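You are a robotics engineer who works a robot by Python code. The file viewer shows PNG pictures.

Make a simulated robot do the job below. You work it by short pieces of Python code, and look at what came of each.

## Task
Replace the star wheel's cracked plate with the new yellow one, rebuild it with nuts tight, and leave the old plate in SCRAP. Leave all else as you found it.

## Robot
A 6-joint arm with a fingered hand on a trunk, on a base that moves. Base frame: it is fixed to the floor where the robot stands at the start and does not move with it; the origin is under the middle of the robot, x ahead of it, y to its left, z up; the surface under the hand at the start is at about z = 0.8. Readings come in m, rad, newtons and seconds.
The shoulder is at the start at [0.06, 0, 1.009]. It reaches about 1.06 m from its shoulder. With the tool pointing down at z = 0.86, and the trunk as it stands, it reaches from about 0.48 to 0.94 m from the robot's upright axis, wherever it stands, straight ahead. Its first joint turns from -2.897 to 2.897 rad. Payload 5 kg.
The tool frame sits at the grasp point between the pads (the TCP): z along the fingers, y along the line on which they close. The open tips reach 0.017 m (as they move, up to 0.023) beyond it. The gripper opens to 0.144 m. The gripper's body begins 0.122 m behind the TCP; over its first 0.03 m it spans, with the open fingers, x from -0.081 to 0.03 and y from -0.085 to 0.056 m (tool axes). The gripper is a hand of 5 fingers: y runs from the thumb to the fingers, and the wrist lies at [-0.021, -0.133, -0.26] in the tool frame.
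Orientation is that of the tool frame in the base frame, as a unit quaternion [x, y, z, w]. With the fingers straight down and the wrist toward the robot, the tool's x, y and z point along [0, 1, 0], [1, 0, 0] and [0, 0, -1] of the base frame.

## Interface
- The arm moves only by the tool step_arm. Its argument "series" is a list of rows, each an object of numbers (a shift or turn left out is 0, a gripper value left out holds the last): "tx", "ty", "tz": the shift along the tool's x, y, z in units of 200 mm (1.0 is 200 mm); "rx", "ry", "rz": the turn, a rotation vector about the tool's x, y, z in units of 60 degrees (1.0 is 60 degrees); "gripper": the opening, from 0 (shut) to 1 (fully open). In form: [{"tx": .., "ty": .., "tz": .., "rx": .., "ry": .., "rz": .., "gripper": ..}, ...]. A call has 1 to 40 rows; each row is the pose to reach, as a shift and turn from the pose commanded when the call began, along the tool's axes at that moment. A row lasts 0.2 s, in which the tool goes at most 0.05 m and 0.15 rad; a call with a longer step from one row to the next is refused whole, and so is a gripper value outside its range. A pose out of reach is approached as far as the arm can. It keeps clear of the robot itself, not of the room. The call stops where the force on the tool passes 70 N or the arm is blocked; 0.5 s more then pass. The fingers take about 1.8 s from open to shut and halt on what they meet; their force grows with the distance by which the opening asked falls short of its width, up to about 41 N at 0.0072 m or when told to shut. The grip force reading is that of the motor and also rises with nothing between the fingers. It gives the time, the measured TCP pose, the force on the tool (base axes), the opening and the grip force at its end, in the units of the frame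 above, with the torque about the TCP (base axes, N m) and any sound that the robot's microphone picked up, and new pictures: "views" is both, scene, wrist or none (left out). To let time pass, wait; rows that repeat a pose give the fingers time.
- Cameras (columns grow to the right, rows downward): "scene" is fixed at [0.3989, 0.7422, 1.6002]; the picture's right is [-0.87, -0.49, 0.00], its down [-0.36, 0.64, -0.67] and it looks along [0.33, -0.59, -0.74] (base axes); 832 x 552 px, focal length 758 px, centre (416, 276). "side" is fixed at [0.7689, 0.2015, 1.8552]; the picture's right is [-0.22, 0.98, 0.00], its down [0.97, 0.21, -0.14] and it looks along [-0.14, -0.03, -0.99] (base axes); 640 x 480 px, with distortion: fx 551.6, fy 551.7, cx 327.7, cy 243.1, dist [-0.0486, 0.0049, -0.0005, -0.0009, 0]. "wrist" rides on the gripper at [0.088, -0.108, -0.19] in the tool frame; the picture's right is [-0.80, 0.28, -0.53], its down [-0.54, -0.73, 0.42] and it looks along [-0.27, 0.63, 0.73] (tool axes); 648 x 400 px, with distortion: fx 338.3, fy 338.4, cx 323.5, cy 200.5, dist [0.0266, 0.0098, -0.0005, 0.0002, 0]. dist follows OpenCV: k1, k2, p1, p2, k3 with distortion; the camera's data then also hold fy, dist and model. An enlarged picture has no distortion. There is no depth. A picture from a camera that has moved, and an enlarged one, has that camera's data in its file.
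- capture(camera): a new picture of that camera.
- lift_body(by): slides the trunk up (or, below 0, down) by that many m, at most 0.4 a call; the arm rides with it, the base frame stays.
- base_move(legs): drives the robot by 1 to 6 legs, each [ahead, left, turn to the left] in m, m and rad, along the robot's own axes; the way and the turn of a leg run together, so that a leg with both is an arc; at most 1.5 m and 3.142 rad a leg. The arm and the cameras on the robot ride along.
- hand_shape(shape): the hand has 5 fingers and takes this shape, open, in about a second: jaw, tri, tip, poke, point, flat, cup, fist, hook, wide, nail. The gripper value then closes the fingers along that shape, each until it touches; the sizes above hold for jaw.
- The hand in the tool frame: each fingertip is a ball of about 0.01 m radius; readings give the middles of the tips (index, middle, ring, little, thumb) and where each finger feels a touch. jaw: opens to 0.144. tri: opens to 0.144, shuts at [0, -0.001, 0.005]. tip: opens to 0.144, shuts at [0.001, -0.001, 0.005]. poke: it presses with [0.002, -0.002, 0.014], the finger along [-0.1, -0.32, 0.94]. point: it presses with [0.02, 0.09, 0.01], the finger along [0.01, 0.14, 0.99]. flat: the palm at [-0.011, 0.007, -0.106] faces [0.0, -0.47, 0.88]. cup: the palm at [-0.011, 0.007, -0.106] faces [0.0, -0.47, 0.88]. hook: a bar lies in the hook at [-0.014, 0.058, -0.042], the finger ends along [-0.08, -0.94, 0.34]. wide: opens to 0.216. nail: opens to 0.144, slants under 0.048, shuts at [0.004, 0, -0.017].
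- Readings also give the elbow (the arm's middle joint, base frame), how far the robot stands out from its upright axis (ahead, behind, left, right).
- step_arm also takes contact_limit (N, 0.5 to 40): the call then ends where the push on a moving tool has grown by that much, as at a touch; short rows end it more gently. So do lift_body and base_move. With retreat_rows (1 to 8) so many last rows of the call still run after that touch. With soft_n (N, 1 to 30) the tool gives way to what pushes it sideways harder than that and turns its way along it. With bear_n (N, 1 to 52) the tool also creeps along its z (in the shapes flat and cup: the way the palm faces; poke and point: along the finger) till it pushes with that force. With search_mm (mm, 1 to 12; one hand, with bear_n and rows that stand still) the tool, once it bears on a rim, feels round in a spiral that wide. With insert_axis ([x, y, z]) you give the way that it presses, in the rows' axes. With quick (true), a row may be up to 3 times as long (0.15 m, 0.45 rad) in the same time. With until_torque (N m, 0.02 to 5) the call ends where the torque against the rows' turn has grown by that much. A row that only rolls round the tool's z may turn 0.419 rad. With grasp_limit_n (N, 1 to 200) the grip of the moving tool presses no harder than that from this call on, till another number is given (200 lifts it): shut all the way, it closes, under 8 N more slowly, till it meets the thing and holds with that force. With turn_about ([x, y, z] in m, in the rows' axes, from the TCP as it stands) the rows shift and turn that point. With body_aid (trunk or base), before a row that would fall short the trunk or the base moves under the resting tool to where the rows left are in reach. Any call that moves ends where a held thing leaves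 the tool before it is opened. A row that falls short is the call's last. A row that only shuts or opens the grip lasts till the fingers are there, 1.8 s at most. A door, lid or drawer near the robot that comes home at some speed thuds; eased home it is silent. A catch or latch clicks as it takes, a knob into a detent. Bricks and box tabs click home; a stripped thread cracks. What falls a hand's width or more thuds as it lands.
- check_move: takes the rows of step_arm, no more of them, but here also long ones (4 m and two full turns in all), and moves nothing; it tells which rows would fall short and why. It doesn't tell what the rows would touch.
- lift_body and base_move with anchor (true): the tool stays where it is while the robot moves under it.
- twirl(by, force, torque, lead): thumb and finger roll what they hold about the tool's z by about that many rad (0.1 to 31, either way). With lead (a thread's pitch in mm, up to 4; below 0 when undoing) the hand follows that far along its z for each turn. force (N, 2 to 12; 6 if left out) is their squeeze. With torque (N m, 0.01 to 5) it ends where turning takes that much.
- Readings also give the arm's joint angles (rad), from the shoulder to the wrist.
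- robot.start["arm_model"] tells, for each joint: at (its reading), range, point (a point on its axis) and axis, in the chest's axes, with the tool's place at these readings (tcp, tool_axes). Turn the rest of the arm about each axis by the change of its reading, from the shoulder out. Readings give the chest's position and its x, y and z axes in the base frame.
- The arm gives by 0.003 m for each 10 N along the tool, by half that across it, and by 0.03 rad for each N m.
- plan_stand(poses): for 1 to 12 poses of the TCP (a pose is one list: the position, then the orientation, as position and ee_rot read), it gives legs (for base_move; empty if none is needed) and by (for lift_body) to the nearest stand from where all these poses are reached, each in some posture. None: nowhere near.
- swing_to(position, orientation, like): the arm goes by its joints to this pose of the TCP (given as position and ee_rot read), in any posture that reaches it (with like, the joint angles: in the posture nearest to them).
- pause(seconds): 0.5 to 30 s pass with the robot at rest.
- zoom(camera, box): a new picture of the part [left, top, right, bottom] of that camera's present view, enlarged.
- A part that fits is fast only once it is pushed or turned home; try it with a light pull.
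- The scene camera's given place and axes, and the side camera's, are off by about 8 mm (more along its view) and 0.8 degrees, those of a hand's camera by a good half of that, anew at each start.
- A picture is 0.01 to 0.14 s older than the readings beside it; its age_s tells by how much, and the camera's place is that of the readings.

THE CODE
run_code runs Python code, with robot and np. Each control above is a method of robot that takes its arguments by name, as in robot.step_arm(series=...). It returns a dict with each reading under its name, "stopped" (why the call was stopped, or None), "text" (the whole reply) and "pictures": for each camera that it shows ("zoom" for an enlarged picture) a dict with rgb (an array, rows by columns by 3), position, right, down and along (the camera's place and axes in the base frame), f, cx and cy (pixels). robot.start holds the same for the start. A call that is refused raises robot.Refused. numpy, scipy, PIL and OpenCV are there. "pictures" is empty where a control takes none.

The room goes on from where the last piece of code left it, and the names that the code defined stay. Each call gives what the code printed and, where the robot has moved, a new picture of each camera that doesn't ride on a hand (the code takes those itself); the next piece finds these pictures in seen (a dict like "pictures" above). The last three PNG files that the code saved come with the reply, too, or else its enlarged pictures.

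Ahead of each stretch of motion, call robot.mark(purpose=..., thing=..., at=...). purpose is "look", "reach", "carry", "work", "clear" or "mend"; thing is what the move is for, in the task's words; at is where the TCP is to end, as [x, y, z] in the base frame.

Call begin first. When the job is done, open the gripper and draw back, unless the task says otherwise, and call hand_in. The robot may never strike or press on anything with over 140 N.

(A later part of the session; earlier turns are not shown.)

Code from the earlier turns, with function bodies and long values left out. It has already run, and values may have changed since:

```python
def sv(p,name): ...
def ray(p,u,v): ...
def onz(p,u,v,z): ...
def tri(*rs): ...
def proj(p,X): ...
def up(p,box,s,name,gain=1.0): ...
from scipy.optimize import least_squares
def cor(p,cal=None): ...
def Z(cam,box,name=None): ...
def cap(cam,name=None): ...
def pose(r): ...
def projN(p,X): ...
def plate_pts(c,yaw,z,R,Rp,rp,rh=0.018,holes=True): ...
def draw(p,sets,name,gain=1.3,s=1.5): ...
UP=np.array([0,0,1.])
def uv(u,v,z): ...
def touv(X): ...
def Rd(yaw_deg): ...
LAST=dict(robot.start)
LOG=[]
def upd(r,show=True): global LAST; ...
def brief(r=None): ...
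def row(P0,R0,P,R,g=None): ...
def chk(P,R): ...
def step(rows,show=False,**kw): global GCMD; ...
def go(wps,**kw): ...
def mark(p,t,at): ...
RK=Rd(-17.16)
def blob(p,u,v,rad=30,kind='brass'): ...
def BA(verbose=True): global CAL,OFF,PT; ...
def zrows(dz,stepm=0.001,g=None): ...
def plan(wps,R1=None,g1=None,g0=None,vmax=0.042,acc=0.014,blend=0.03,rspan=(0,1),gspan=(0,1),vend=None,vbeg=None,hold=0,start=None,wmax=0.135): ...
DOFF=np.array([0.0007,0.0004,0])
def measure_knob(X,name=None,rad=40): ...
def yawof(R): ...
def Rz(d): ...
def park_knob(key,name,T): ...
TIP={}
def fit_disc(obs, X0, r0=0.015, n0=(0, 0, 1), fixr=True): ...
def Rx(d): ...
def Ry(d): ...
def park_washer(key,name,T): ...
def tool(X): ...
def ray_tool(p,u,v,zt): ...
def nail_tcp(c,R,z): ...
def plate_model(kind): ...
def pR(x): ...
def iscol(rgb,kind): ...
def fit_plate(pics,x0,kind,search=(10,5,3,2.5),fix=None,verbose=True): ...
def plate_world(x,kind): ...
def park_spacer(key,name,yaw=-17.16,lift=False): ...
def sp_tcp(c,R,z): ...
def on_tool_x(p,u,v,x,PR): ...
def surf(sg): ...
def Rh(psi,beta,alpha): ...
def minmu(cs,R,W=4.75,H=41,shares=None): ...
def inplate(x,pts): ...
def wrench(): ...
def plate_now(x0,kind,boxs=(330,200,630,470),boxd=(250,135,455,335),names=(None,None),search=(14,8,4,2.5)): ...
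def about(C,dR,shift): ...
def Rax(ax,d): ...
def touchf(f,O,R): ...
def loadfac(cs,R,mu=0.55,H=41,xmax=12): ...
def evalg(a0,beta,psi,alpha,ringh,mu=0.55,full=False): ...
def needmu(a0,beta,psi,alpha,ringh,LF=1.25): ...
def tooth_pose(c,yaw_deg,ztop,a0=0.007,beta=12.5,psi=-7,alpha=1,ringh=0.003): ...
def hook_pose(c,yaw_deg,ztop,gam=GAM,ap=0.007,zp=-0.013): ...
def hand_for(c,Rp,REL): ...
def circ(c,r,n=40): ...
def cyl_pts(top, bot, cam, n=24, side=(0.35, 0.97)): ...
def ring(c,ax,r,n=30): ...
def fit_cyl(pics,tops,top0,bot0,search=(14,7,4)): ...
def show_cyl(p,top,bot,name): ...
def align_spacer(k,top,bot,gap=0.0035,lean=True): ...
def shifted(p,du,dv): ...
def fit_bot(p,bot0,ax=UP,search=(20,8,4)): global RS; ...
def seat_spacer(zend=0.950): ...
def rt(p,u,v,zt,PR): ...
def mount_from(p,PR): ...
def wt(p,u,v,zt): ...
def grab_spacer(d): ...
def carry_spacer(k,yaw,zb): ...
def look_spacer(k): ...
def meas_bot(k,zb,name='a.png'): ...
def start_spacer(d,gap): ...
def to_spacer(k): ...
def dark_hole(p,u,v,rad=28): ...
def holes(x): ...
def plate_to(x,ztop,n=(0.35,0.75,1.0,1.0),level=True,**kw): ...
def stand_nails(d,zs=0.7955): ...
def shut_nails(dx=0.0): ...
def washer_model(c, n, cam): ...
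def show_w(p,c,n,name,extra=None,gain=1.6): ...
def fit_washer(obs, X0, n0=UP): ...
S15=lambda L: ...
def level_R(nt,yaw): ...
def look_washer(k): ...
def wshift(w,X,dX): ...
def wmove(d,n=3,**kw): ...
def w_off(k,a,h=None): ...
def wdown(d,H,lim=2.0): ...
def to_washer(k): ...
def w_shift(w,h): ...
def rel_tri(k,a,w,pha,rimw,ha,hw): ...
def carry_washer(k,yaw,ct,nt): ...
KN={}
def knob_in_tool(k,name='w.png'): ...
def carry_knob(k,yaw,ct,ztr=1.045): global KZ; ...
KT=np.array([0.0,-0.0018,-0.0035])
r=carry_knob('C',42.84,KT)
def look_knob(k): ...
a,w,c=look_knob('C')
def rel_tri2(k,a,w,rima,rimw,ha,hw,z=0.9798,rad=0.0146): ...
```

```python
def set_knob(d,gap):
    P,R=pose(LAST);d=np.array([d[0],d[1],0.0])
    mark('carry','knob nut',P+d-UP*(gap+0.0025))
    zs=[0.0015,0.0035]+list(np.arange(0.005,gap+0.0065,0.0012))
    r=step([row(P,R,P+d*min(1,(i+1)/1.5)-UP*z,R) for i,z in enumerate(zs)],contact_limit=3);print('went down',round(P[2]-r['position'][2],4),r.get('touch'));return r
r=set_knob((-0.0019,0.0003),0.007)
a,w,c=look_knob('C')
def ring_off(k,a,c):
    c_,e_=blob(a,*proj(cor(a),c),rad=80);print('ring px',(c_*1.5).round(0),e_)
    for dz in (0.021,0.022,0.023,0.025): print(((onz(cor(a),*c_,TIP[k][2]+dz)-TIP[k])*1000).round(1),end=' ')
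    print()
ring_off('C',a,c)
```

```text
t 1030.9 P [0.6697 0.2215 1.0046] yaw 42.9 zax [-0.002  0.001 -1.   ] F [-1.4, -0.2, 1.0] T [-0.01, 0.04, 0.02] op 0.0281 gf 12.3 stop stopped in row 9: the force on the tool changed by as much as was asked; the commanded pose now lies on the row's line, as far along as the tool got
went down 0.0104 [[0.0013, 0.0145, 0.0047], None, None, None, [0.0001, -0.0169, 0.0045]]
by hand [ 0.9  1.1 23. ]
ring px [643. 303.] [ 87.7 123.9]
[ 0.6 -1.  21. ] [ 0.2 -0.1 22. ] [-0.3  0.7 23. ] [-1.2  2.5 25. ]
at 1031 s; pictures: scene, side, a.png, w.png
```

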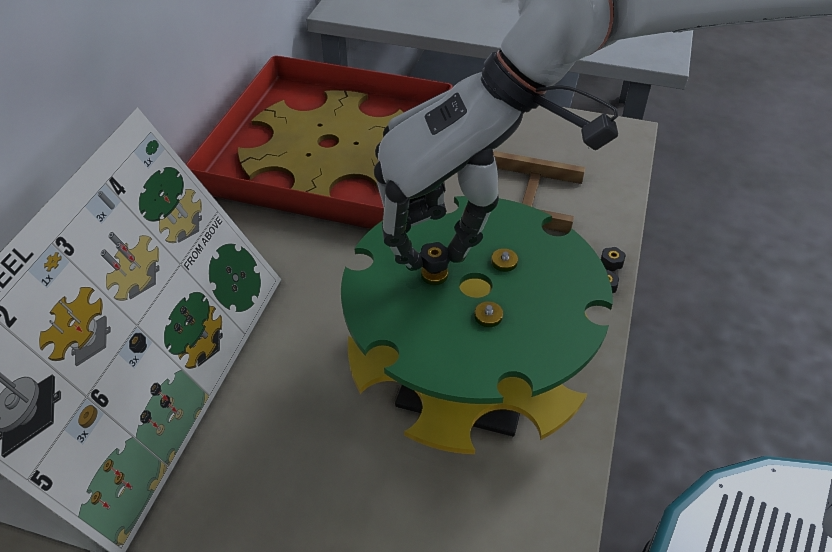

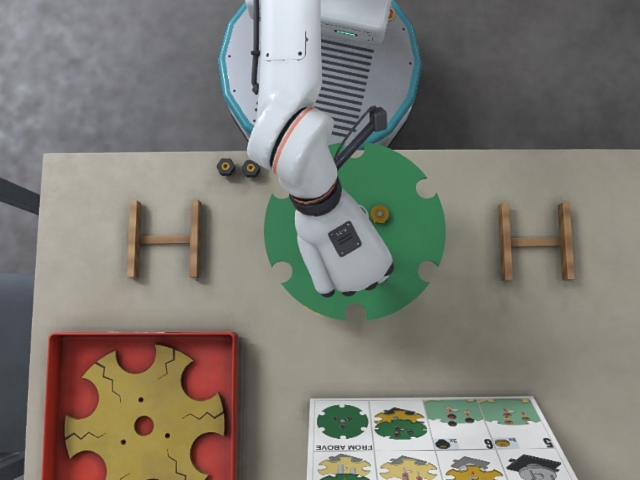

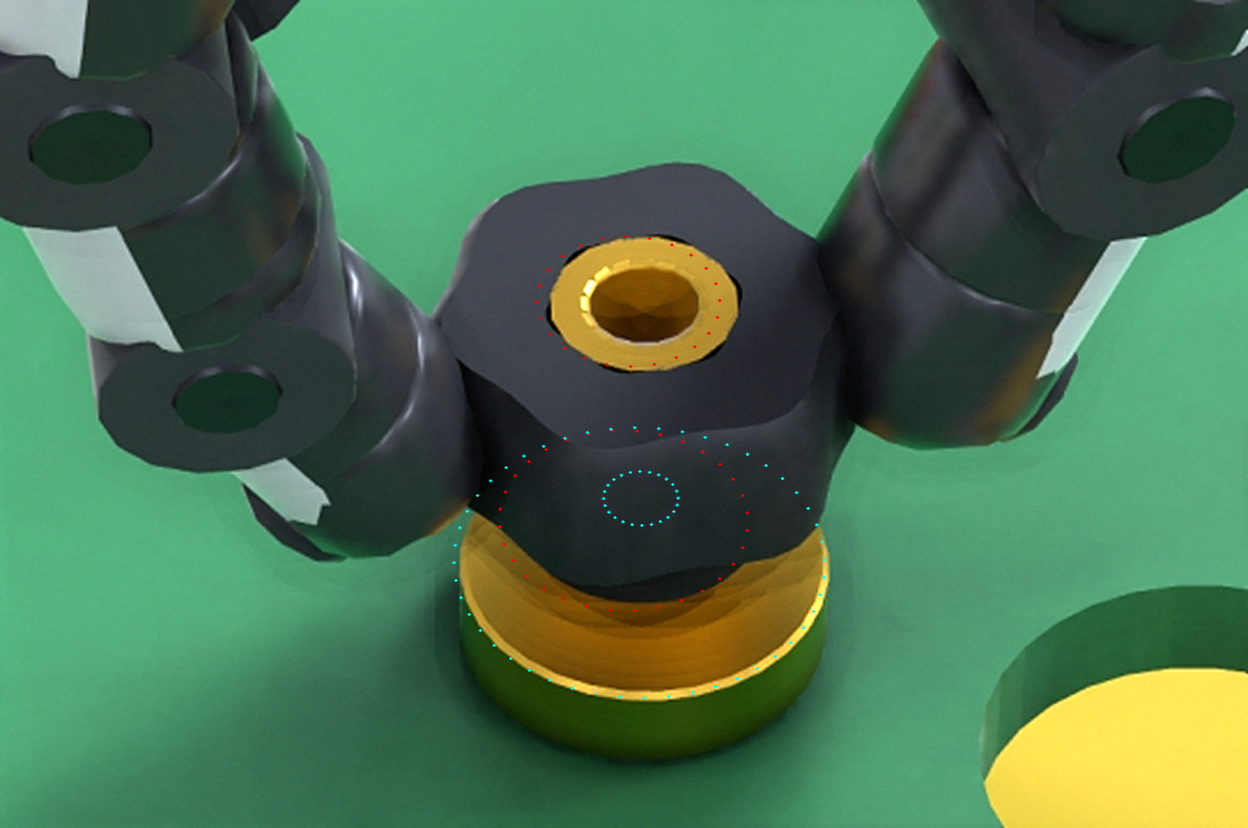

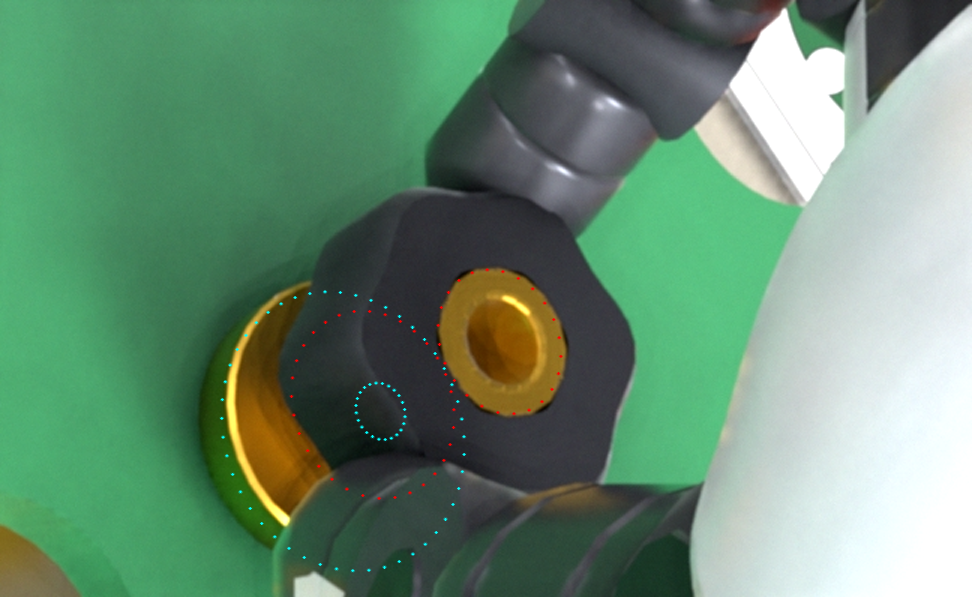

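```python
def first_turn(ang=2.27,n=16):
    P,R=pose(LAST);mark('work','knob nut',P-UP*0.005)
    rows=[{'rz':ang*(i+1)/n/np.radians(60)} for i in range(n)]
    kw=dict(turn_about=[float(KT[0]),float(KT[1]),0.0],bear_n=3,until_torque=0.25)
    return step(rows,**kw)
r=first_turn();print(r['text'])
a=Z('scene',(390,225,480,290),'a.png');w=Z('wrist',(255,225,395,312),'w.png')
```

```text
t 1034.5 P [0.6689 0.2188 1.0035] yaw -87.4 zax [ 0.008 -0.004 -1.   ] F [0.5, 3.8, 4.0] T [0.05, -0.01, 0.01] op 0.0284 gf 11.7 stop None
clock: 1034.5
position: [0.6689, 0.2188, 1.0035]
ee_rot: [1.0, 0.023, 0.004, 0.002]
ft_force: [0.5, 3.8, 4.0]
wrist_torque: [0.05, -0.01, 0.01]
opening: 0.0284
grip_force: 11.7
shape: tip
fingertips: [[0.0001, 0.0206, 0.0046], [-0.0109, -0.003, -0.0827], [-0.0352, -0.0057, -0.0923], [-0.0521, -0.0077, -0.0995], [0.0002, -0.0261, 0.0036]]
touch: [[0.0004, 0.014, 0.0065], -, -, -, [-0.0001, -0.0168, 0.0042]]
joint angles: [-0.545, 0.724, 0.0, 0.901, -1.41, 2.283, 1.185]
elbow: [0.285, 0.1361, 1.244]
joints allow a turn about the tool's z of: [0.175, -3.665]
trunk travel left (down, up): [-0.418, 0.172]
robot x, y, heading: [-0.0038, 0.0039, 0.002]
stands out: [0.766, 0.319, 0.413, 0.319]
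chest position: [0.002, 0.0013, 1.0081]
chest axes: [[1.0, -0.0001, -0.0013], [0.0001, 1.0, -0.0015], [0.0013, 0.0015, 1.0]]
at 1035 s; pictures: scene, side, a.png, w.png
```

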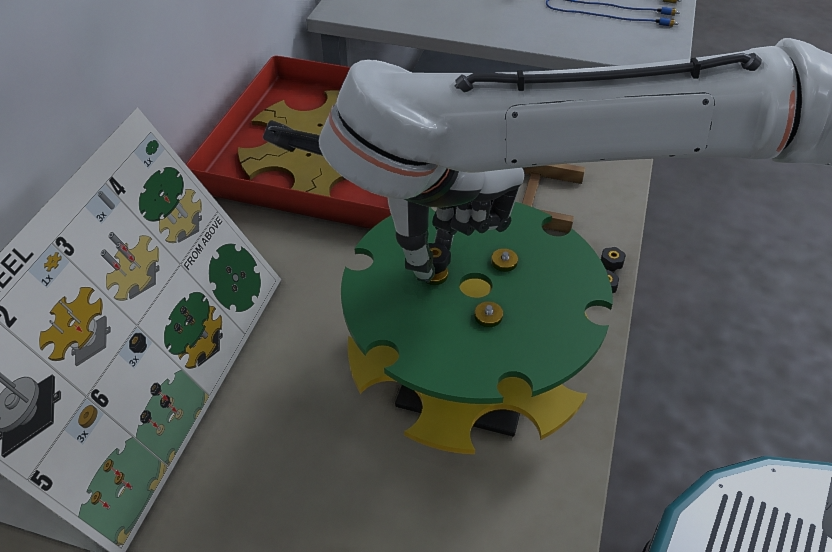

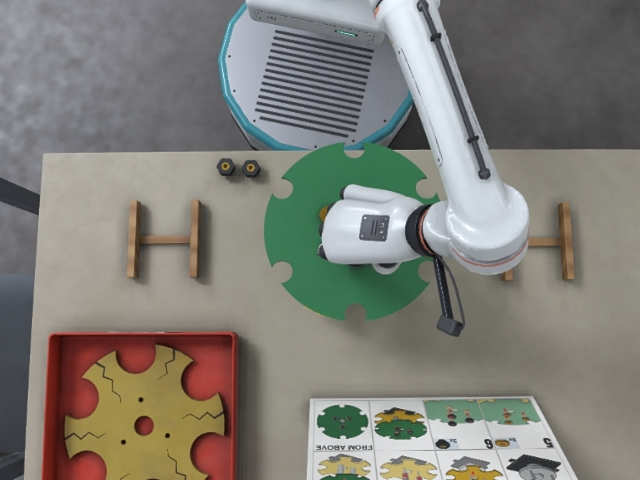

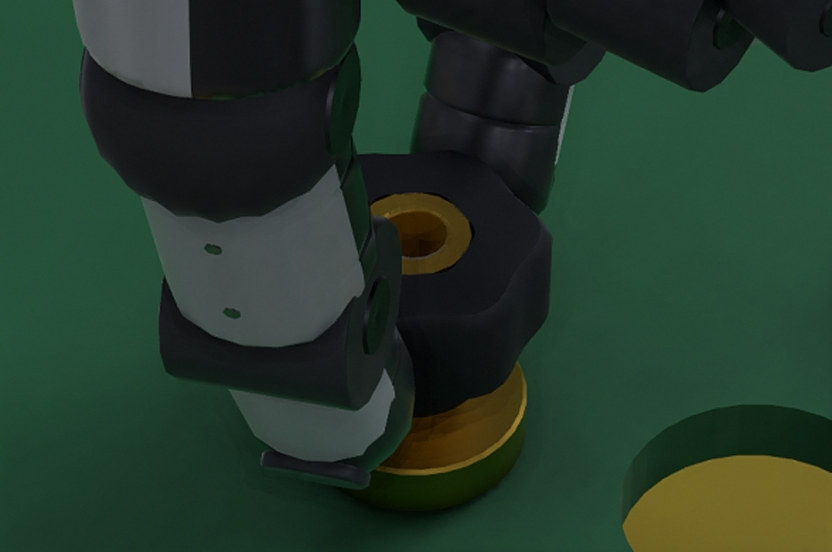

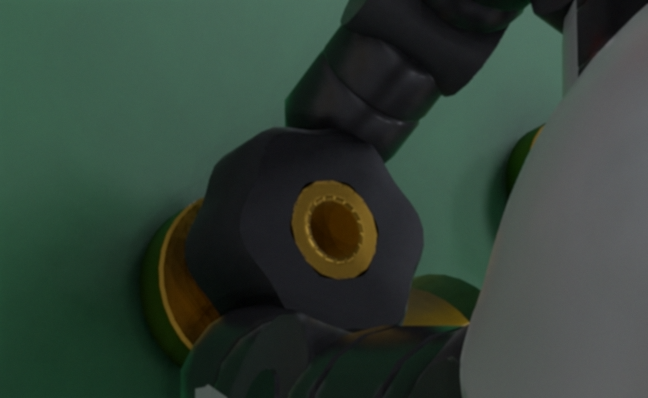

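```python
def ease(total,n):
    v=np.minimum(np.minimum(np.arange(n)+0.6,np.arange(n)[::-1]+0.6),2.2);return np.cumsum(v)/v.sum()*total
D60=np.radians(60)
def stroke(first=None,dz=0.0006,ang=np.pi,turn=True,nt=13,**kw):
    # open, wind back, close, turn: one call
    P,R=pose(LAST);sh=np.array([0,0,dz]) if first is None else R.T@(first-P)
    base=dict(tx=sh[0]/0.2,ty=sh[1]/0.2,tz=sh[2]/0.2)
    rows=[{'gripper':0.33},dict(base)]
    rows+=[dict(base,rz=-x/D60) for x in ease(ang,10)]
    rows+=[dict(base,rz=-ang/D60,gripper=0.0)]*2
    if turn: rows+=[dict(base,rz=(x-ang)/D60) for x in ease(ang,nt)]
    return step(rows,**kw)
AX=np.array([0.6685,0.2206,1.003])
mark('work','knob nut',AX-UP*0.004)
r=stroke(first=AX,grasp_limit_n=12);print(r['text'])
a=Z('scene',(390,225,480,290),'a.png');w=Z('wrist',(255,225,395,312),'w.png')
```

```text
t 1044.4 P [0.6681 0.2192 1.0021] yaw -87.5 zax [ 0.  0. -1.] F [3.3, -0.2, 0.2] T [0.0, -0.05, 0.04] op 0.0251 gf 12.0 stop None
clock: 1044.4
position: [0.6681, 0.2192, 1.0021]
ee_rot: [1.0, 0.022, 0.0, 0.0]
ft_force: [3.3, -0.2, 0.2]
wrist_torque: [0.0, -0.05, 0.04]
opening: 0.0251
grip_force: 12.0
shape: tip
fingertips: [[-0.0004, 0.0225, 0.0059], [-0.0109, -0.003, -0.0827], [-0.0363, -0.0059, -0.0925], [-0.052, -0.0083, -0.1005], [0.0012, -0.0256, 0.0038]]
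touch: [[-0.0003, 0.0147, 0.0058], -, -, -, [0.0015, -0.016, 0.0041]]
joint angles: [-0.545, 0.73, 0.0, 0.894, -1.408, 2.29, 1.18]
elbow: [0.2872, 0.1348, 1.2465]
joints allow a turn about the tool's z of: [0.175, -3.665]
trunk travel left (down, up): [-0.418, 0.172]
robot x, y, heading: [-0.0038, 0.0038, 0.002]
stands out: [0.767, 0.319, 0.414, 0.319]
chest position: [0.0024, 0.0011, 1.008]
chest axes: [[1.0, 0.0, -0.0018], [0.0, 1.0, -0.0013], [0.0018, 0.0013, 1.0]]
at 1044 s; pictures: scene, side, a.png, w.png
```

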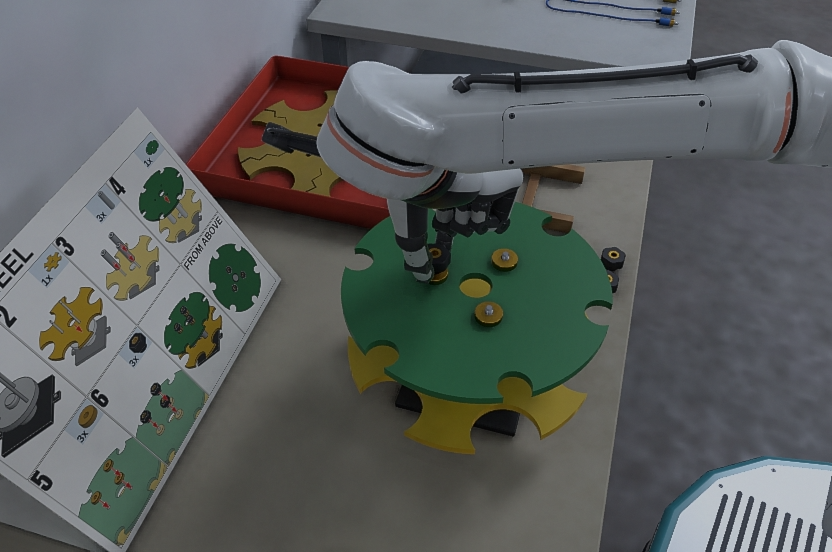

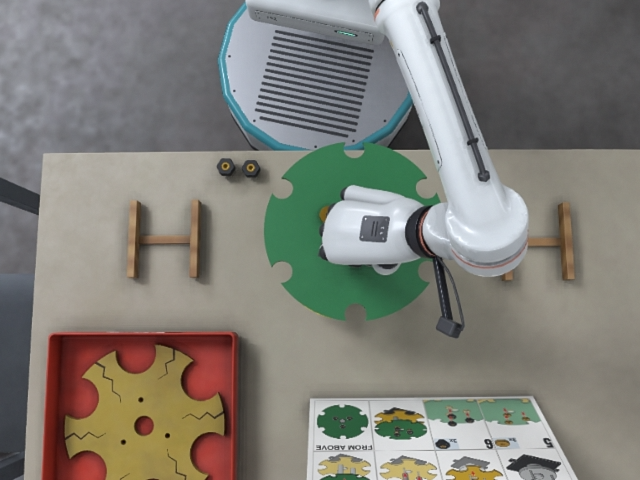

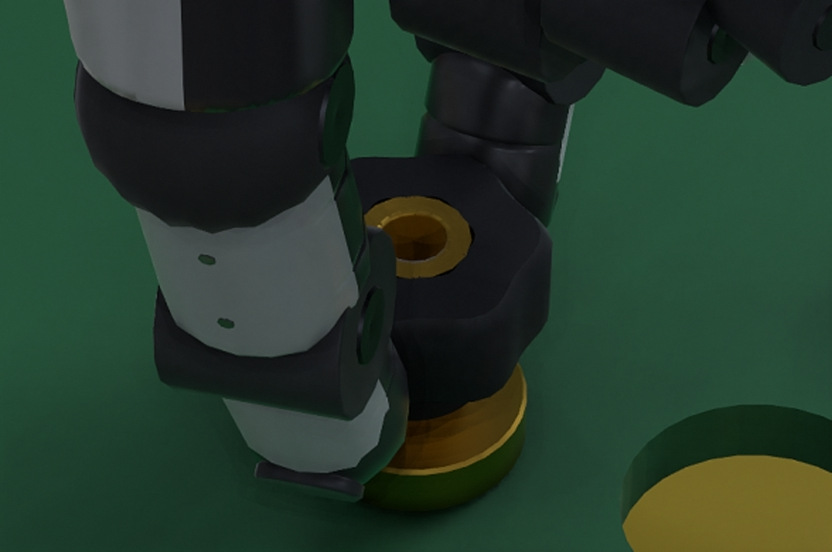

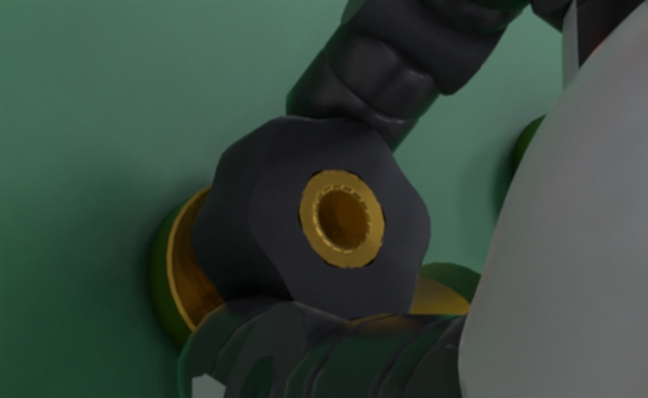

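```python
mark('work','knob nut',AX-UP*0.004)
for i in range(5):
    r=stroke()
    if r['stopped'] or abs(r['wrist_torque'][2])>0.15 or np.linalg.norm(r['ft_force'])>12: break
a=Z('scene',(390,225,480,290),'a.png');w=Z('wrist',(255,225,395,312),'w.png')
```

```text
t 1053.9 P [0.6685 0.2204 1.0023] yaw -87.4 zax [ 0.002  0.    -1.   ] F [3.8, 0.3, -0.9] T [-0.03, 0.02, 0.01] op 0.0243 gf 12.0 stop None
t 1063.4 P [0.6686 0.2204 0.9993] yaw -87.5 zax [ 0.008 -0.004 -1.   ] F [2.6, 0.1, -0.9] T [0.03, -0.03, 0.03] op 0.0275 gf 11.7 stop None
t 1072.7 P [0.6689 0.2201 0.9988] yaw -87.6 zax [ 0.002  0.002 -1.   ] F [2.8, -0.7, 0.4] T [0.05, 0.01, 0.01] op 0.0264 gf 11.9 stop None
t 1081.9 P [0.6687 0.2189 0.9986] yaw -87.6 zax [ 0.002  0.004 -1.   ] F [4.9, 0.3, 0.5] T [-0.01, 0.01, 0.02] op 0.0243 gf 12.7 stop None
t 1092.2 P [0.6687 0.2197 0.9987] yaw -87.5 zax [ 0.  0. -1.] F [2.9, -0.1, -0.4] T [-0.06, -0.04, 0.04] op 0.0283 gf 11.8 stop None
at 1092 s; pictures: scene, side, a.png, w.png
```

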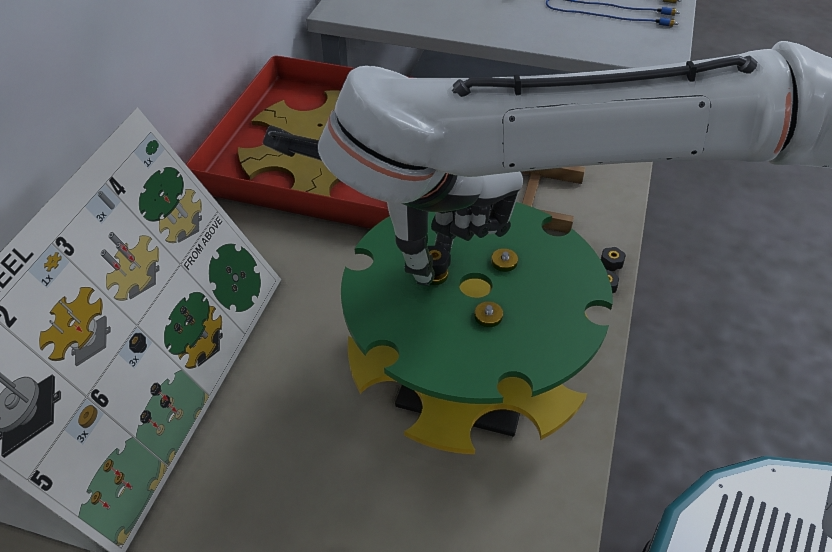

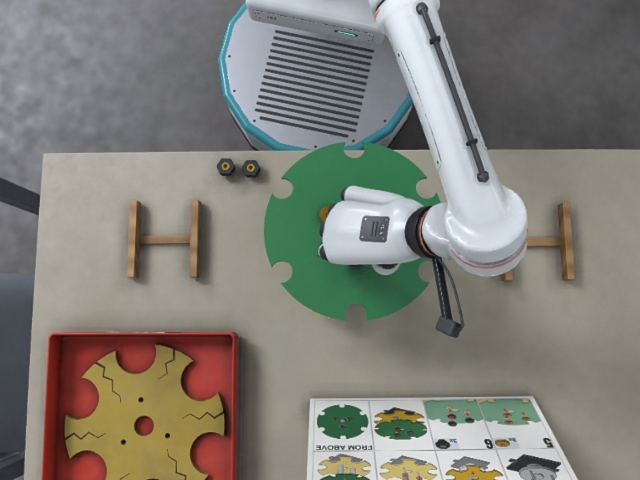

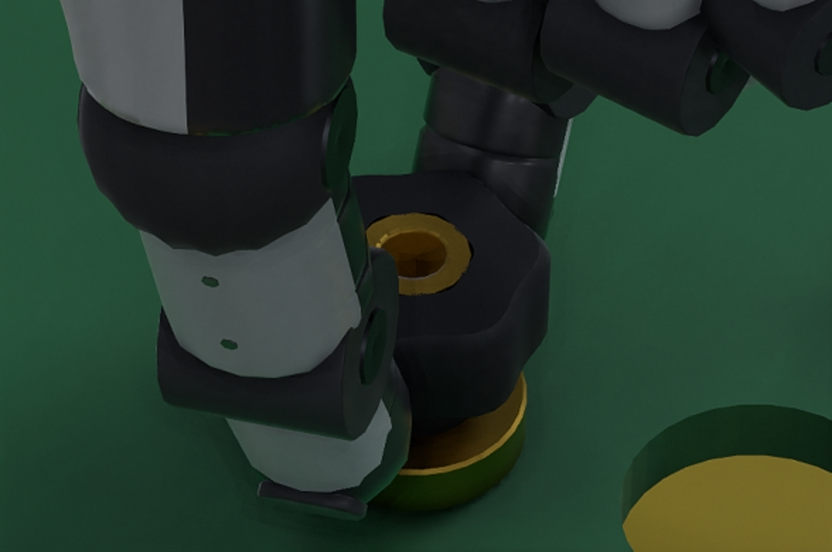

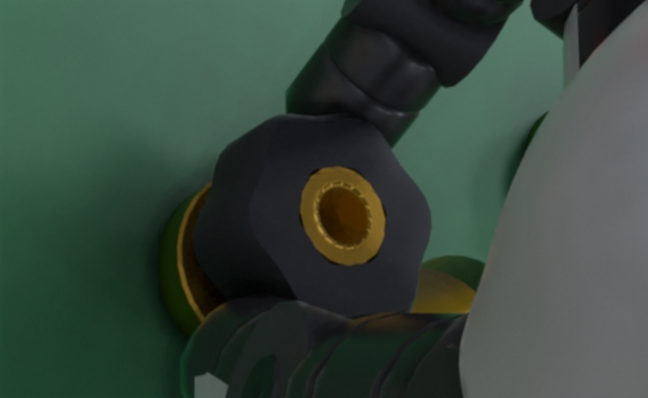

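```python
def feel_stroke(tq=0.15,nt=16,ang=np.pi):
    stroke(turn=False,ang=ang)
    y0=yawof(pose(LAST)[1])
    r=step([{'rz':x/D60} for x in ease(ang,nt)],until_torque=tq);print('   turned %.0f deg'%((y0-yawof(pose(r)[1]))%360));return r
mark('work','knob nut',AX-UP*0.005)
for i in range(3):
    r=feel_stroke()
    if r['stopped']: break
print(r['text'])
a=Z('scene',(390,225,480,290),'a.png');w=Z('wrist',(255,225,395,312),'w.png')
```

```text
t 1099.3 P [0.6689 0.2212 0.9983] yaw 92.5 zax [-0.002 -0.    -1.   ] F [0.5, 2.5, -0.3] T [0.0, -0.02, -0.06] op 0.0274 gf 12.2 stop None
t 1103.1 P [0.6675 0.2188 0.998 ] yaw -87.6 zax [ 0.  0. -1.] F [3.0, 3.0, -2.9] T [0.02, -0.01, 0.04] op 0.0265 gf 11.8 stop None
   turned 180 deg
t 1110.4 P [0.666  0.2203 0.9981] yaw 92.7 zax [-0.002  0.004 -1.   ] F [-0.7, 2.7, -0.4] T [0.04, -0.01, 0.04] op 0.0249 gf 12.1 stop None
t 1114.1 P [0.669  0.2181 0.9973] yaw -71.1 zax [ 0.014  0.002 -1.   ] F [1.3, -1.0, 0.6] T [-0.02, 0.0, 0.3] op 0.0257 gf 12.3 stop stopped in row 15: the torque grew by the amount asked; the commanded pose is now the measured one
   turned 164 deg
clock: 1114.1
position: [0.669, 0.2181, 0.9973]
ee_rot: [0.986, 0.164, 0.007, 0.0]
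ft_force: [1.3, -1.0, 0.6]
wrist_torque: [-0.02, 0.0, 0.3]
opening: 0.0257
grip_force: 12.3
shape: tip
fingertips: [[0.0012, 0.0213, 0.0057], [-0.012, -0.003, -0.0825], [-0.0359, -0.007, -0.093], [-0.0534, -0.0077, -0.0996], [-0.0042, -0.0256, 0.004]]
touch: [[-0.0012, 0.0164, 0.0063], -, -, -, [-0.0001, -0.0181, 0.0038]]
joint angles: [-0.555, 0.576, 0.0, 1.152, -1.244, 1.909, 1.237]
elbow: [0.2493, 0.1182, 1.2853]
joints allow a turn about the tool's z of: [0.524, -3.491]
trunk travel left (down, up): [-0.418, 0.172]
robot x, y, heading: [-0.0039, 0.0038, 0.002]
stands out: [0.727, 0.319, 0.393, 0.319]
chest position: [0.0016, 0.0008, 1.0083]
chest axes: [[1.0, 0.0, -0.0015], [0.0, 1.0, -0.0013], [0.0015, 0.0013, 1.0]]
stopped in row 15: the torque grew by the amount asked; the commanded pose is now the measured one
at 1114 s; pictures: scene, side, a.png, w.png
```

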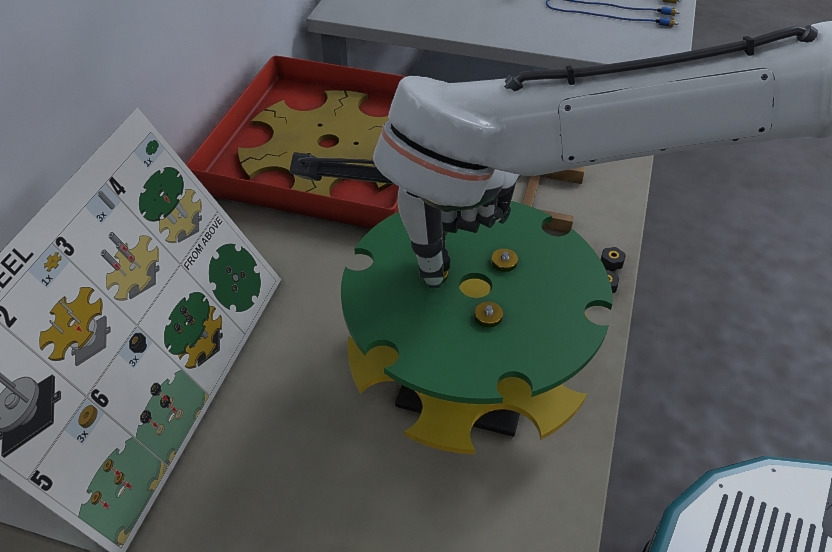

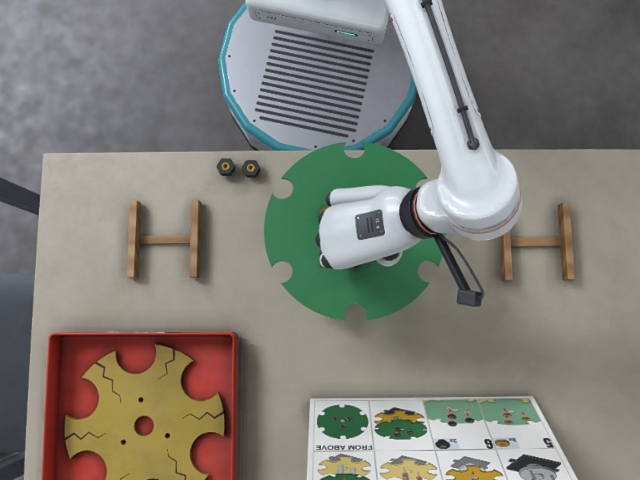

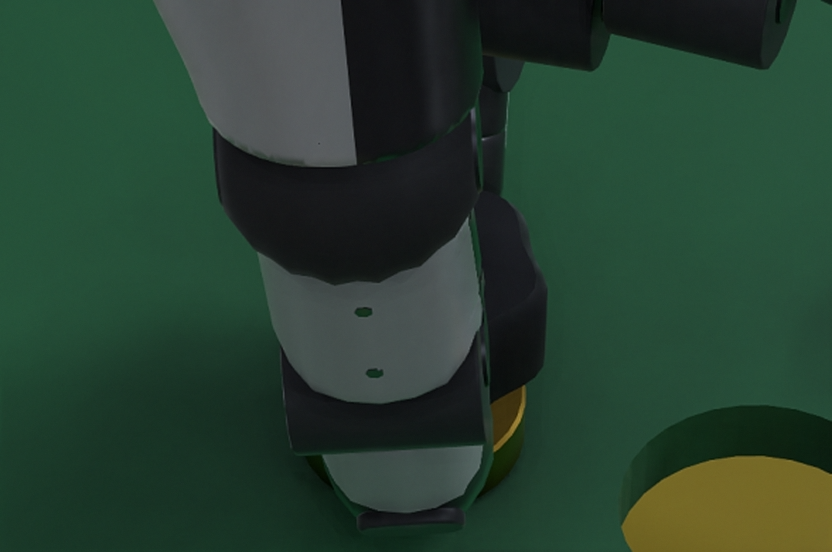

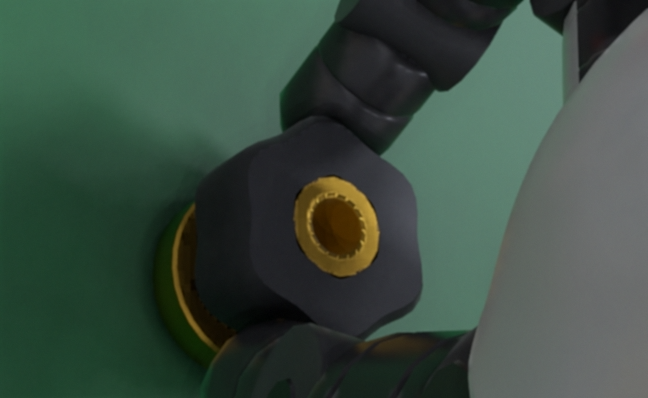

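```python
a0=Z('scene',(420,240,465,275),'a0.png')
mark('work','knob nut',pose(LAST)[0])
r=step([{'gripper':0.0}]*2,grasp_limit_n=30)
r=step([{'rz':0.03*(i+1)/D60} for i in range(8)],until_torque=0.3);print(r['text'])
a=Z('scene',(420,240,465,275),'a.png');w=Z('wrist',(255,225,395,312),'w.png')
```

```text
t 1114.8 P [0.6694 0.2186 0.9971] yaw -70.9 zax [ 0.01   0.004 -1.   ] F [3.0, 0.4, -0.1] T [-0.05, -0.05, 0.41] op 0.0244 gf 30.3 stop None
t 1116.8 P [0.6682 0.2191 0.9982] yaw -84.6 zax [ 0.012 -0.003 -1.   ] F [-3.3, -1.8, 0.0] T [-0.08, -0.07, 0.57] op 0.0234 gf 29.8 stop None
clock: 1116.8
position: [0.6682, 0.2191, 0.9982]
ee_rot: [0.999, 0.047, 0.006, 0.002]
ft_force: [-3.3, -1.8, 0.0]
wrist_torque: [-0.08, -0.07, 0.57]
opening: 0.0234
grip_force: 29.8
shape: tip
fingertips: [[0.0012, 0.023, 0.0062], [-0.012, -0.0036, -0.0836], [-0.0358, -0.0063, -0.0922], [-0.0518, -0.0081, -0.1004], [-0.0045, -0.0252, 0.0034]]
touch: [[-0.0014, 0.0166, 0.0061], -, -, -, [0.0004, -0.0182, 0.004]]
joint angles: [-0.55, 0.696, 0.0, 0.962, -1.361, 2.194, 1.225]
elbow: [0.2772, 0.1333, 1.2556]
joints allow a turn about the tool's z of: [0.175, -3.665]
trunk travel left (down, up): [-0.418, 0.172]
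robot x, y, heading: [-0.0038, 0.0039, 0.002]
stands out: [0.758, 0.319, 0.41, 0.319]
chest position: [0.0014, 0.0008, 1.0084]
chest axes: [[1.0, -0.0001, -0.0011], [0.0001, 1.0, -0.0012], [0.0011, 0.0012, 1.0]]
at 1117 s; pictures: scene, side, a0.png, a.png, w.png
```

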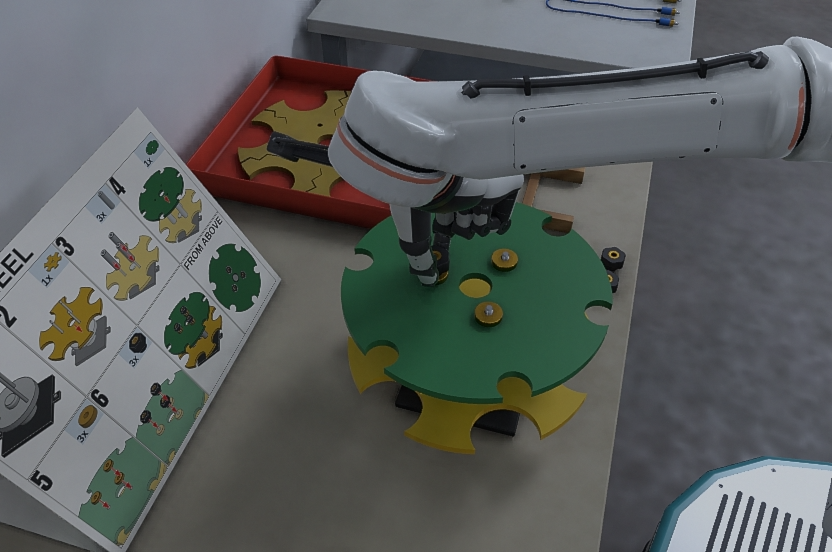

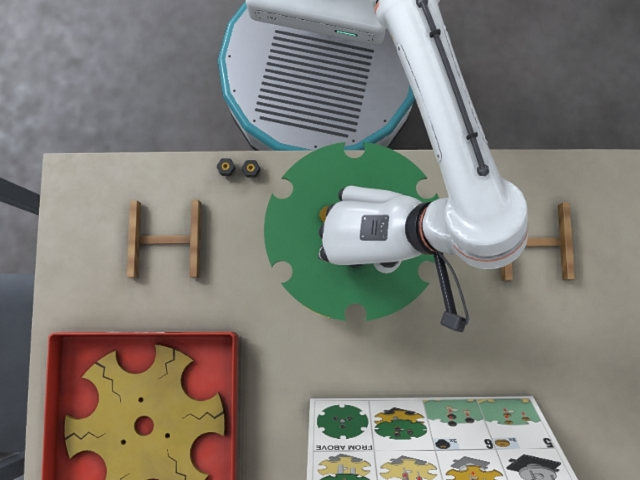

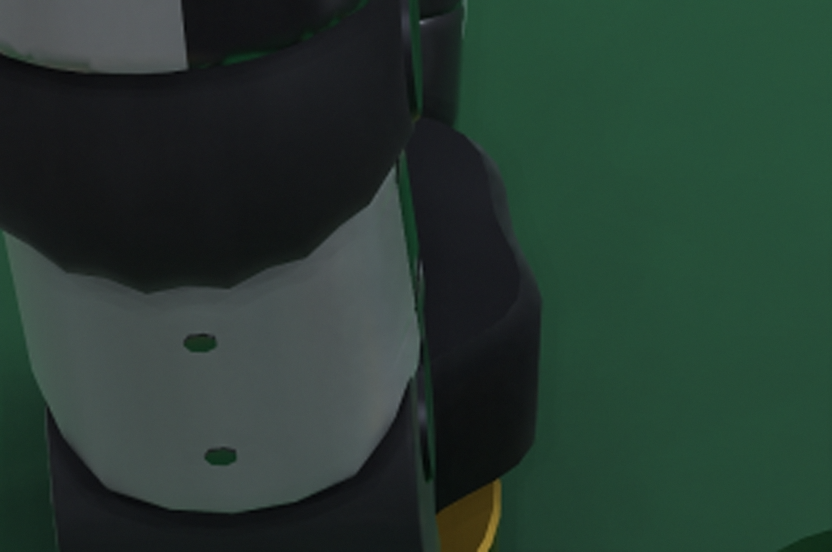

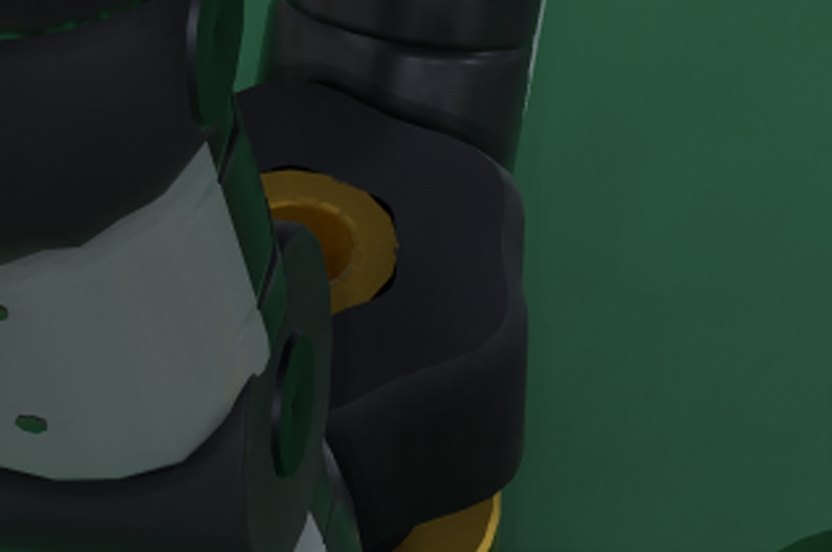

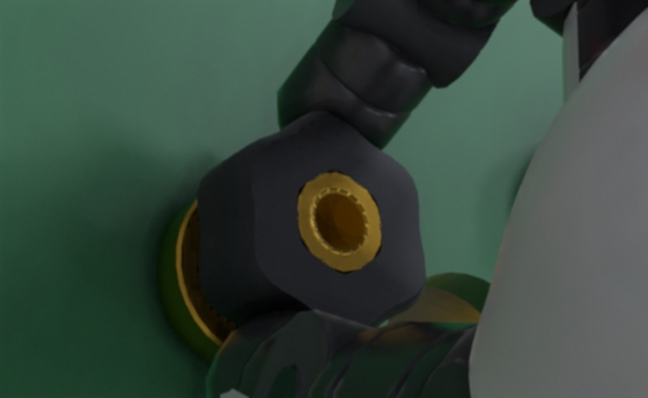

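```python
mark('work','knob nut',pose(LAST)[0])
r=step([{'rz':0.03*(i+1)/D60} for i in range(5)],until_torque=0.18,grasp_limit_n=38);print(r['text'])
a=Z('scene',(420,240,465,275),'a.png');w=Z('wrist',(255,225,395,312),'w.png')
```

```text
t 1118.1 P [0.6681 0.2194 0.9983] yaw -92.9 zax [ 0.008  0.004 -1.   ] F [-6.5, -3.0, -0.3] T [-0.21, -0.01, 0.69] op 0.0218 gf 38.2 stop None
clock: 1118.1
position: [0.6681, 0.2194, 0.9983]
ee_rot: [1.0, -0.025, 0.004, -0.002]
ft_force: [-6.5, -3.0, -0.3]
wrist_torque: [-0.21, -0.01, 0.69]
opening: 0.0218
grip_force: 38.2
shape: tip
fingertips: [[0.0012, 0.023, 0.0062], [-0.0116, -0.0039, -0.0837], [-0.0358, -0.0063, -0.0922], [-0.0518, -0.0081, -0.1004], [-0.0034, -0.0238, 0.0036]]
touch: [[-0.0014, 0.0168, 0.0065], -, -, -, [-0.0008, -0.0168, 0.0039]]
joint angles: [-0.538, 0.775, 0.0, 0.827, -1.459, 2.393, 1.176]
elbow: [0.3002, 0.1403, 1.2334]
joints allow a turn about the tool's z of: [0.175, -3.84]
trunk travel left (down, up): [-0.418, 0.172]
robot x, y, heading: [-0.0038, 0.0039, 0.002]
stands out: [0.778, 0.319, 0.417, 0.319]
chest position: [0.0014, 0.0009, 1.0083]
chest axes: [[1.0, 0.0001, -0.0011], [-0.0001, 1.0, -0.0013], [0.0011, 0.0013, 1.0]]
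at 1118 s; pictures: scene, side, a.png, w.png
```

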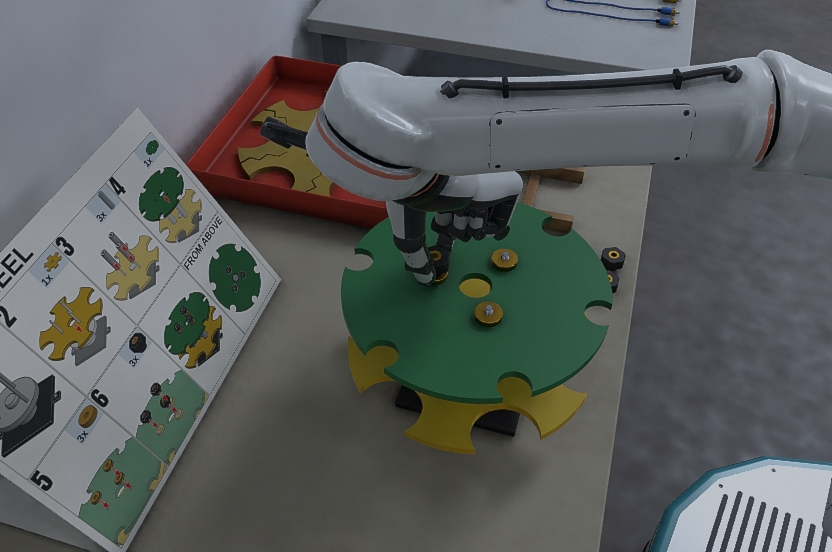

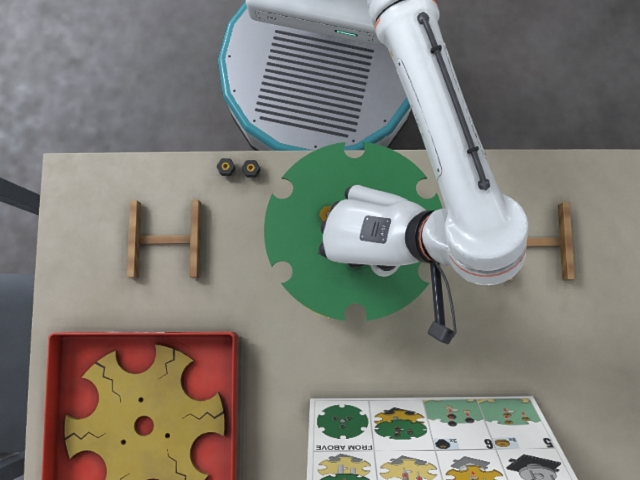

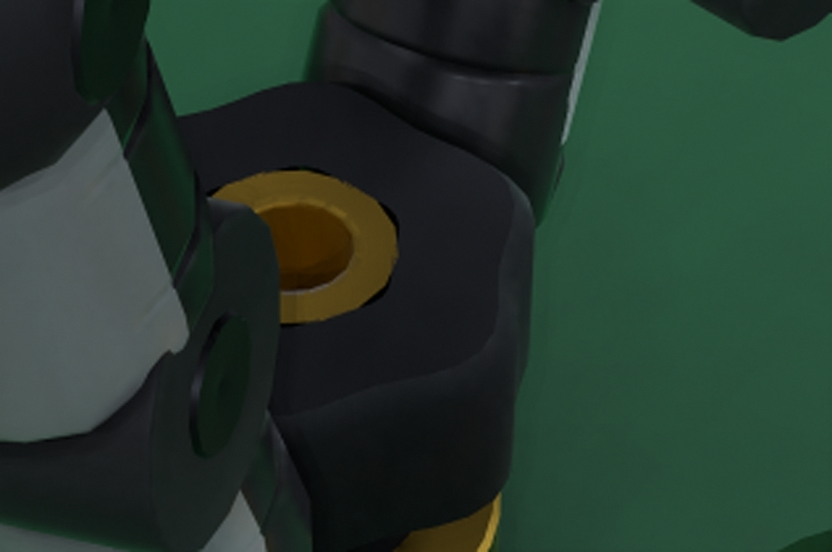

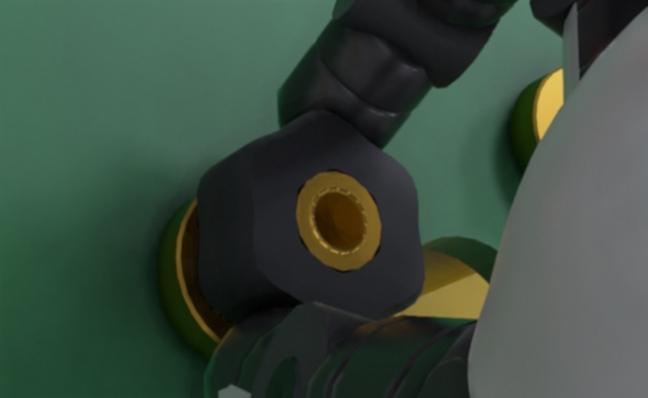

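```python
def to_knob(k):
    P,R=pose(LAST)
    mark('clear','knob nut',np.r_[P[:2],1.04])
    step([{'gripper':0.33}],grasp_limit_n=12)
    P,R=pose(LAST);T=np.r_[KN[k][:2]+np.array([0.0,0.0008]),0.8235]
    mark('reach','knob nut',T)
    L1=1.045-P[2];L2=np.linalg.norm(T[:2]-P[:2]);L=L1+L2+(1.045-0.845)
    rows=plan([np.r_[P[:2],1.045],np.r_[T[:2],1.045],np.r_[T[:2],0.845]],R1=RK,vmax=0.042,blend=[0.022,0.05],rspan=(0.015/L,(L1+L2+0.01)/L),vbeg=(0.012,0.01),vend=(0.02,0.01),hold=1)
    t=robot.check_move(series=rows)['text'];print(len(rows),t[:200]);assert t.startswith('every')
    return step(rows)
r=to_knob('B');print(r['text'].split('joint angles')[1][:60])
t=knob_in_tool('B');a=Z('scene',(420,240,465,275),'a.png');a=Z('scene',(400,225,530,335),'b.png')
```

```text
t 1120.6 P [0.6683 0.2196 0.998 ] yaw -91.7 zax [ 0.004 -0.004 -1.   ] F [-0.2, 0.5, 0.0] T [-0.03, -0.02, 0.0] op 0.0497 gf 0.1 stop None
21 every row is in reach
fingertips at the last pose, as now bent (base frame): [[0.545, -0.016, 0.836], [0.502, -0.014, 0.909], [0.49, -0.035, 0.92], [0.483, -0.05, 0.929], [0.478, 0.008, 0.837]]
t 1125.8 P [ 0.5135 -0.0054  0.8422] yaw -19.3 zax [ 0.011  0.008 -1.   ] F [0.0, -0.1, -0.2] T [-0.01, 0.0, 0.04] op 0.0496 gf 0.1 stop None
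: [-0.051, -0.112, 0.0, 2.471, -1.03, 0.318, 1.173]
elbow: [
[323.9 214.6] [37.  46.3] cam [-0.0033  0.0077  0.016 ] reading [-0.0041  0.0081  0.0139]
at 1126 s; pictures: scene, side, w.png, a.png, b.png
```

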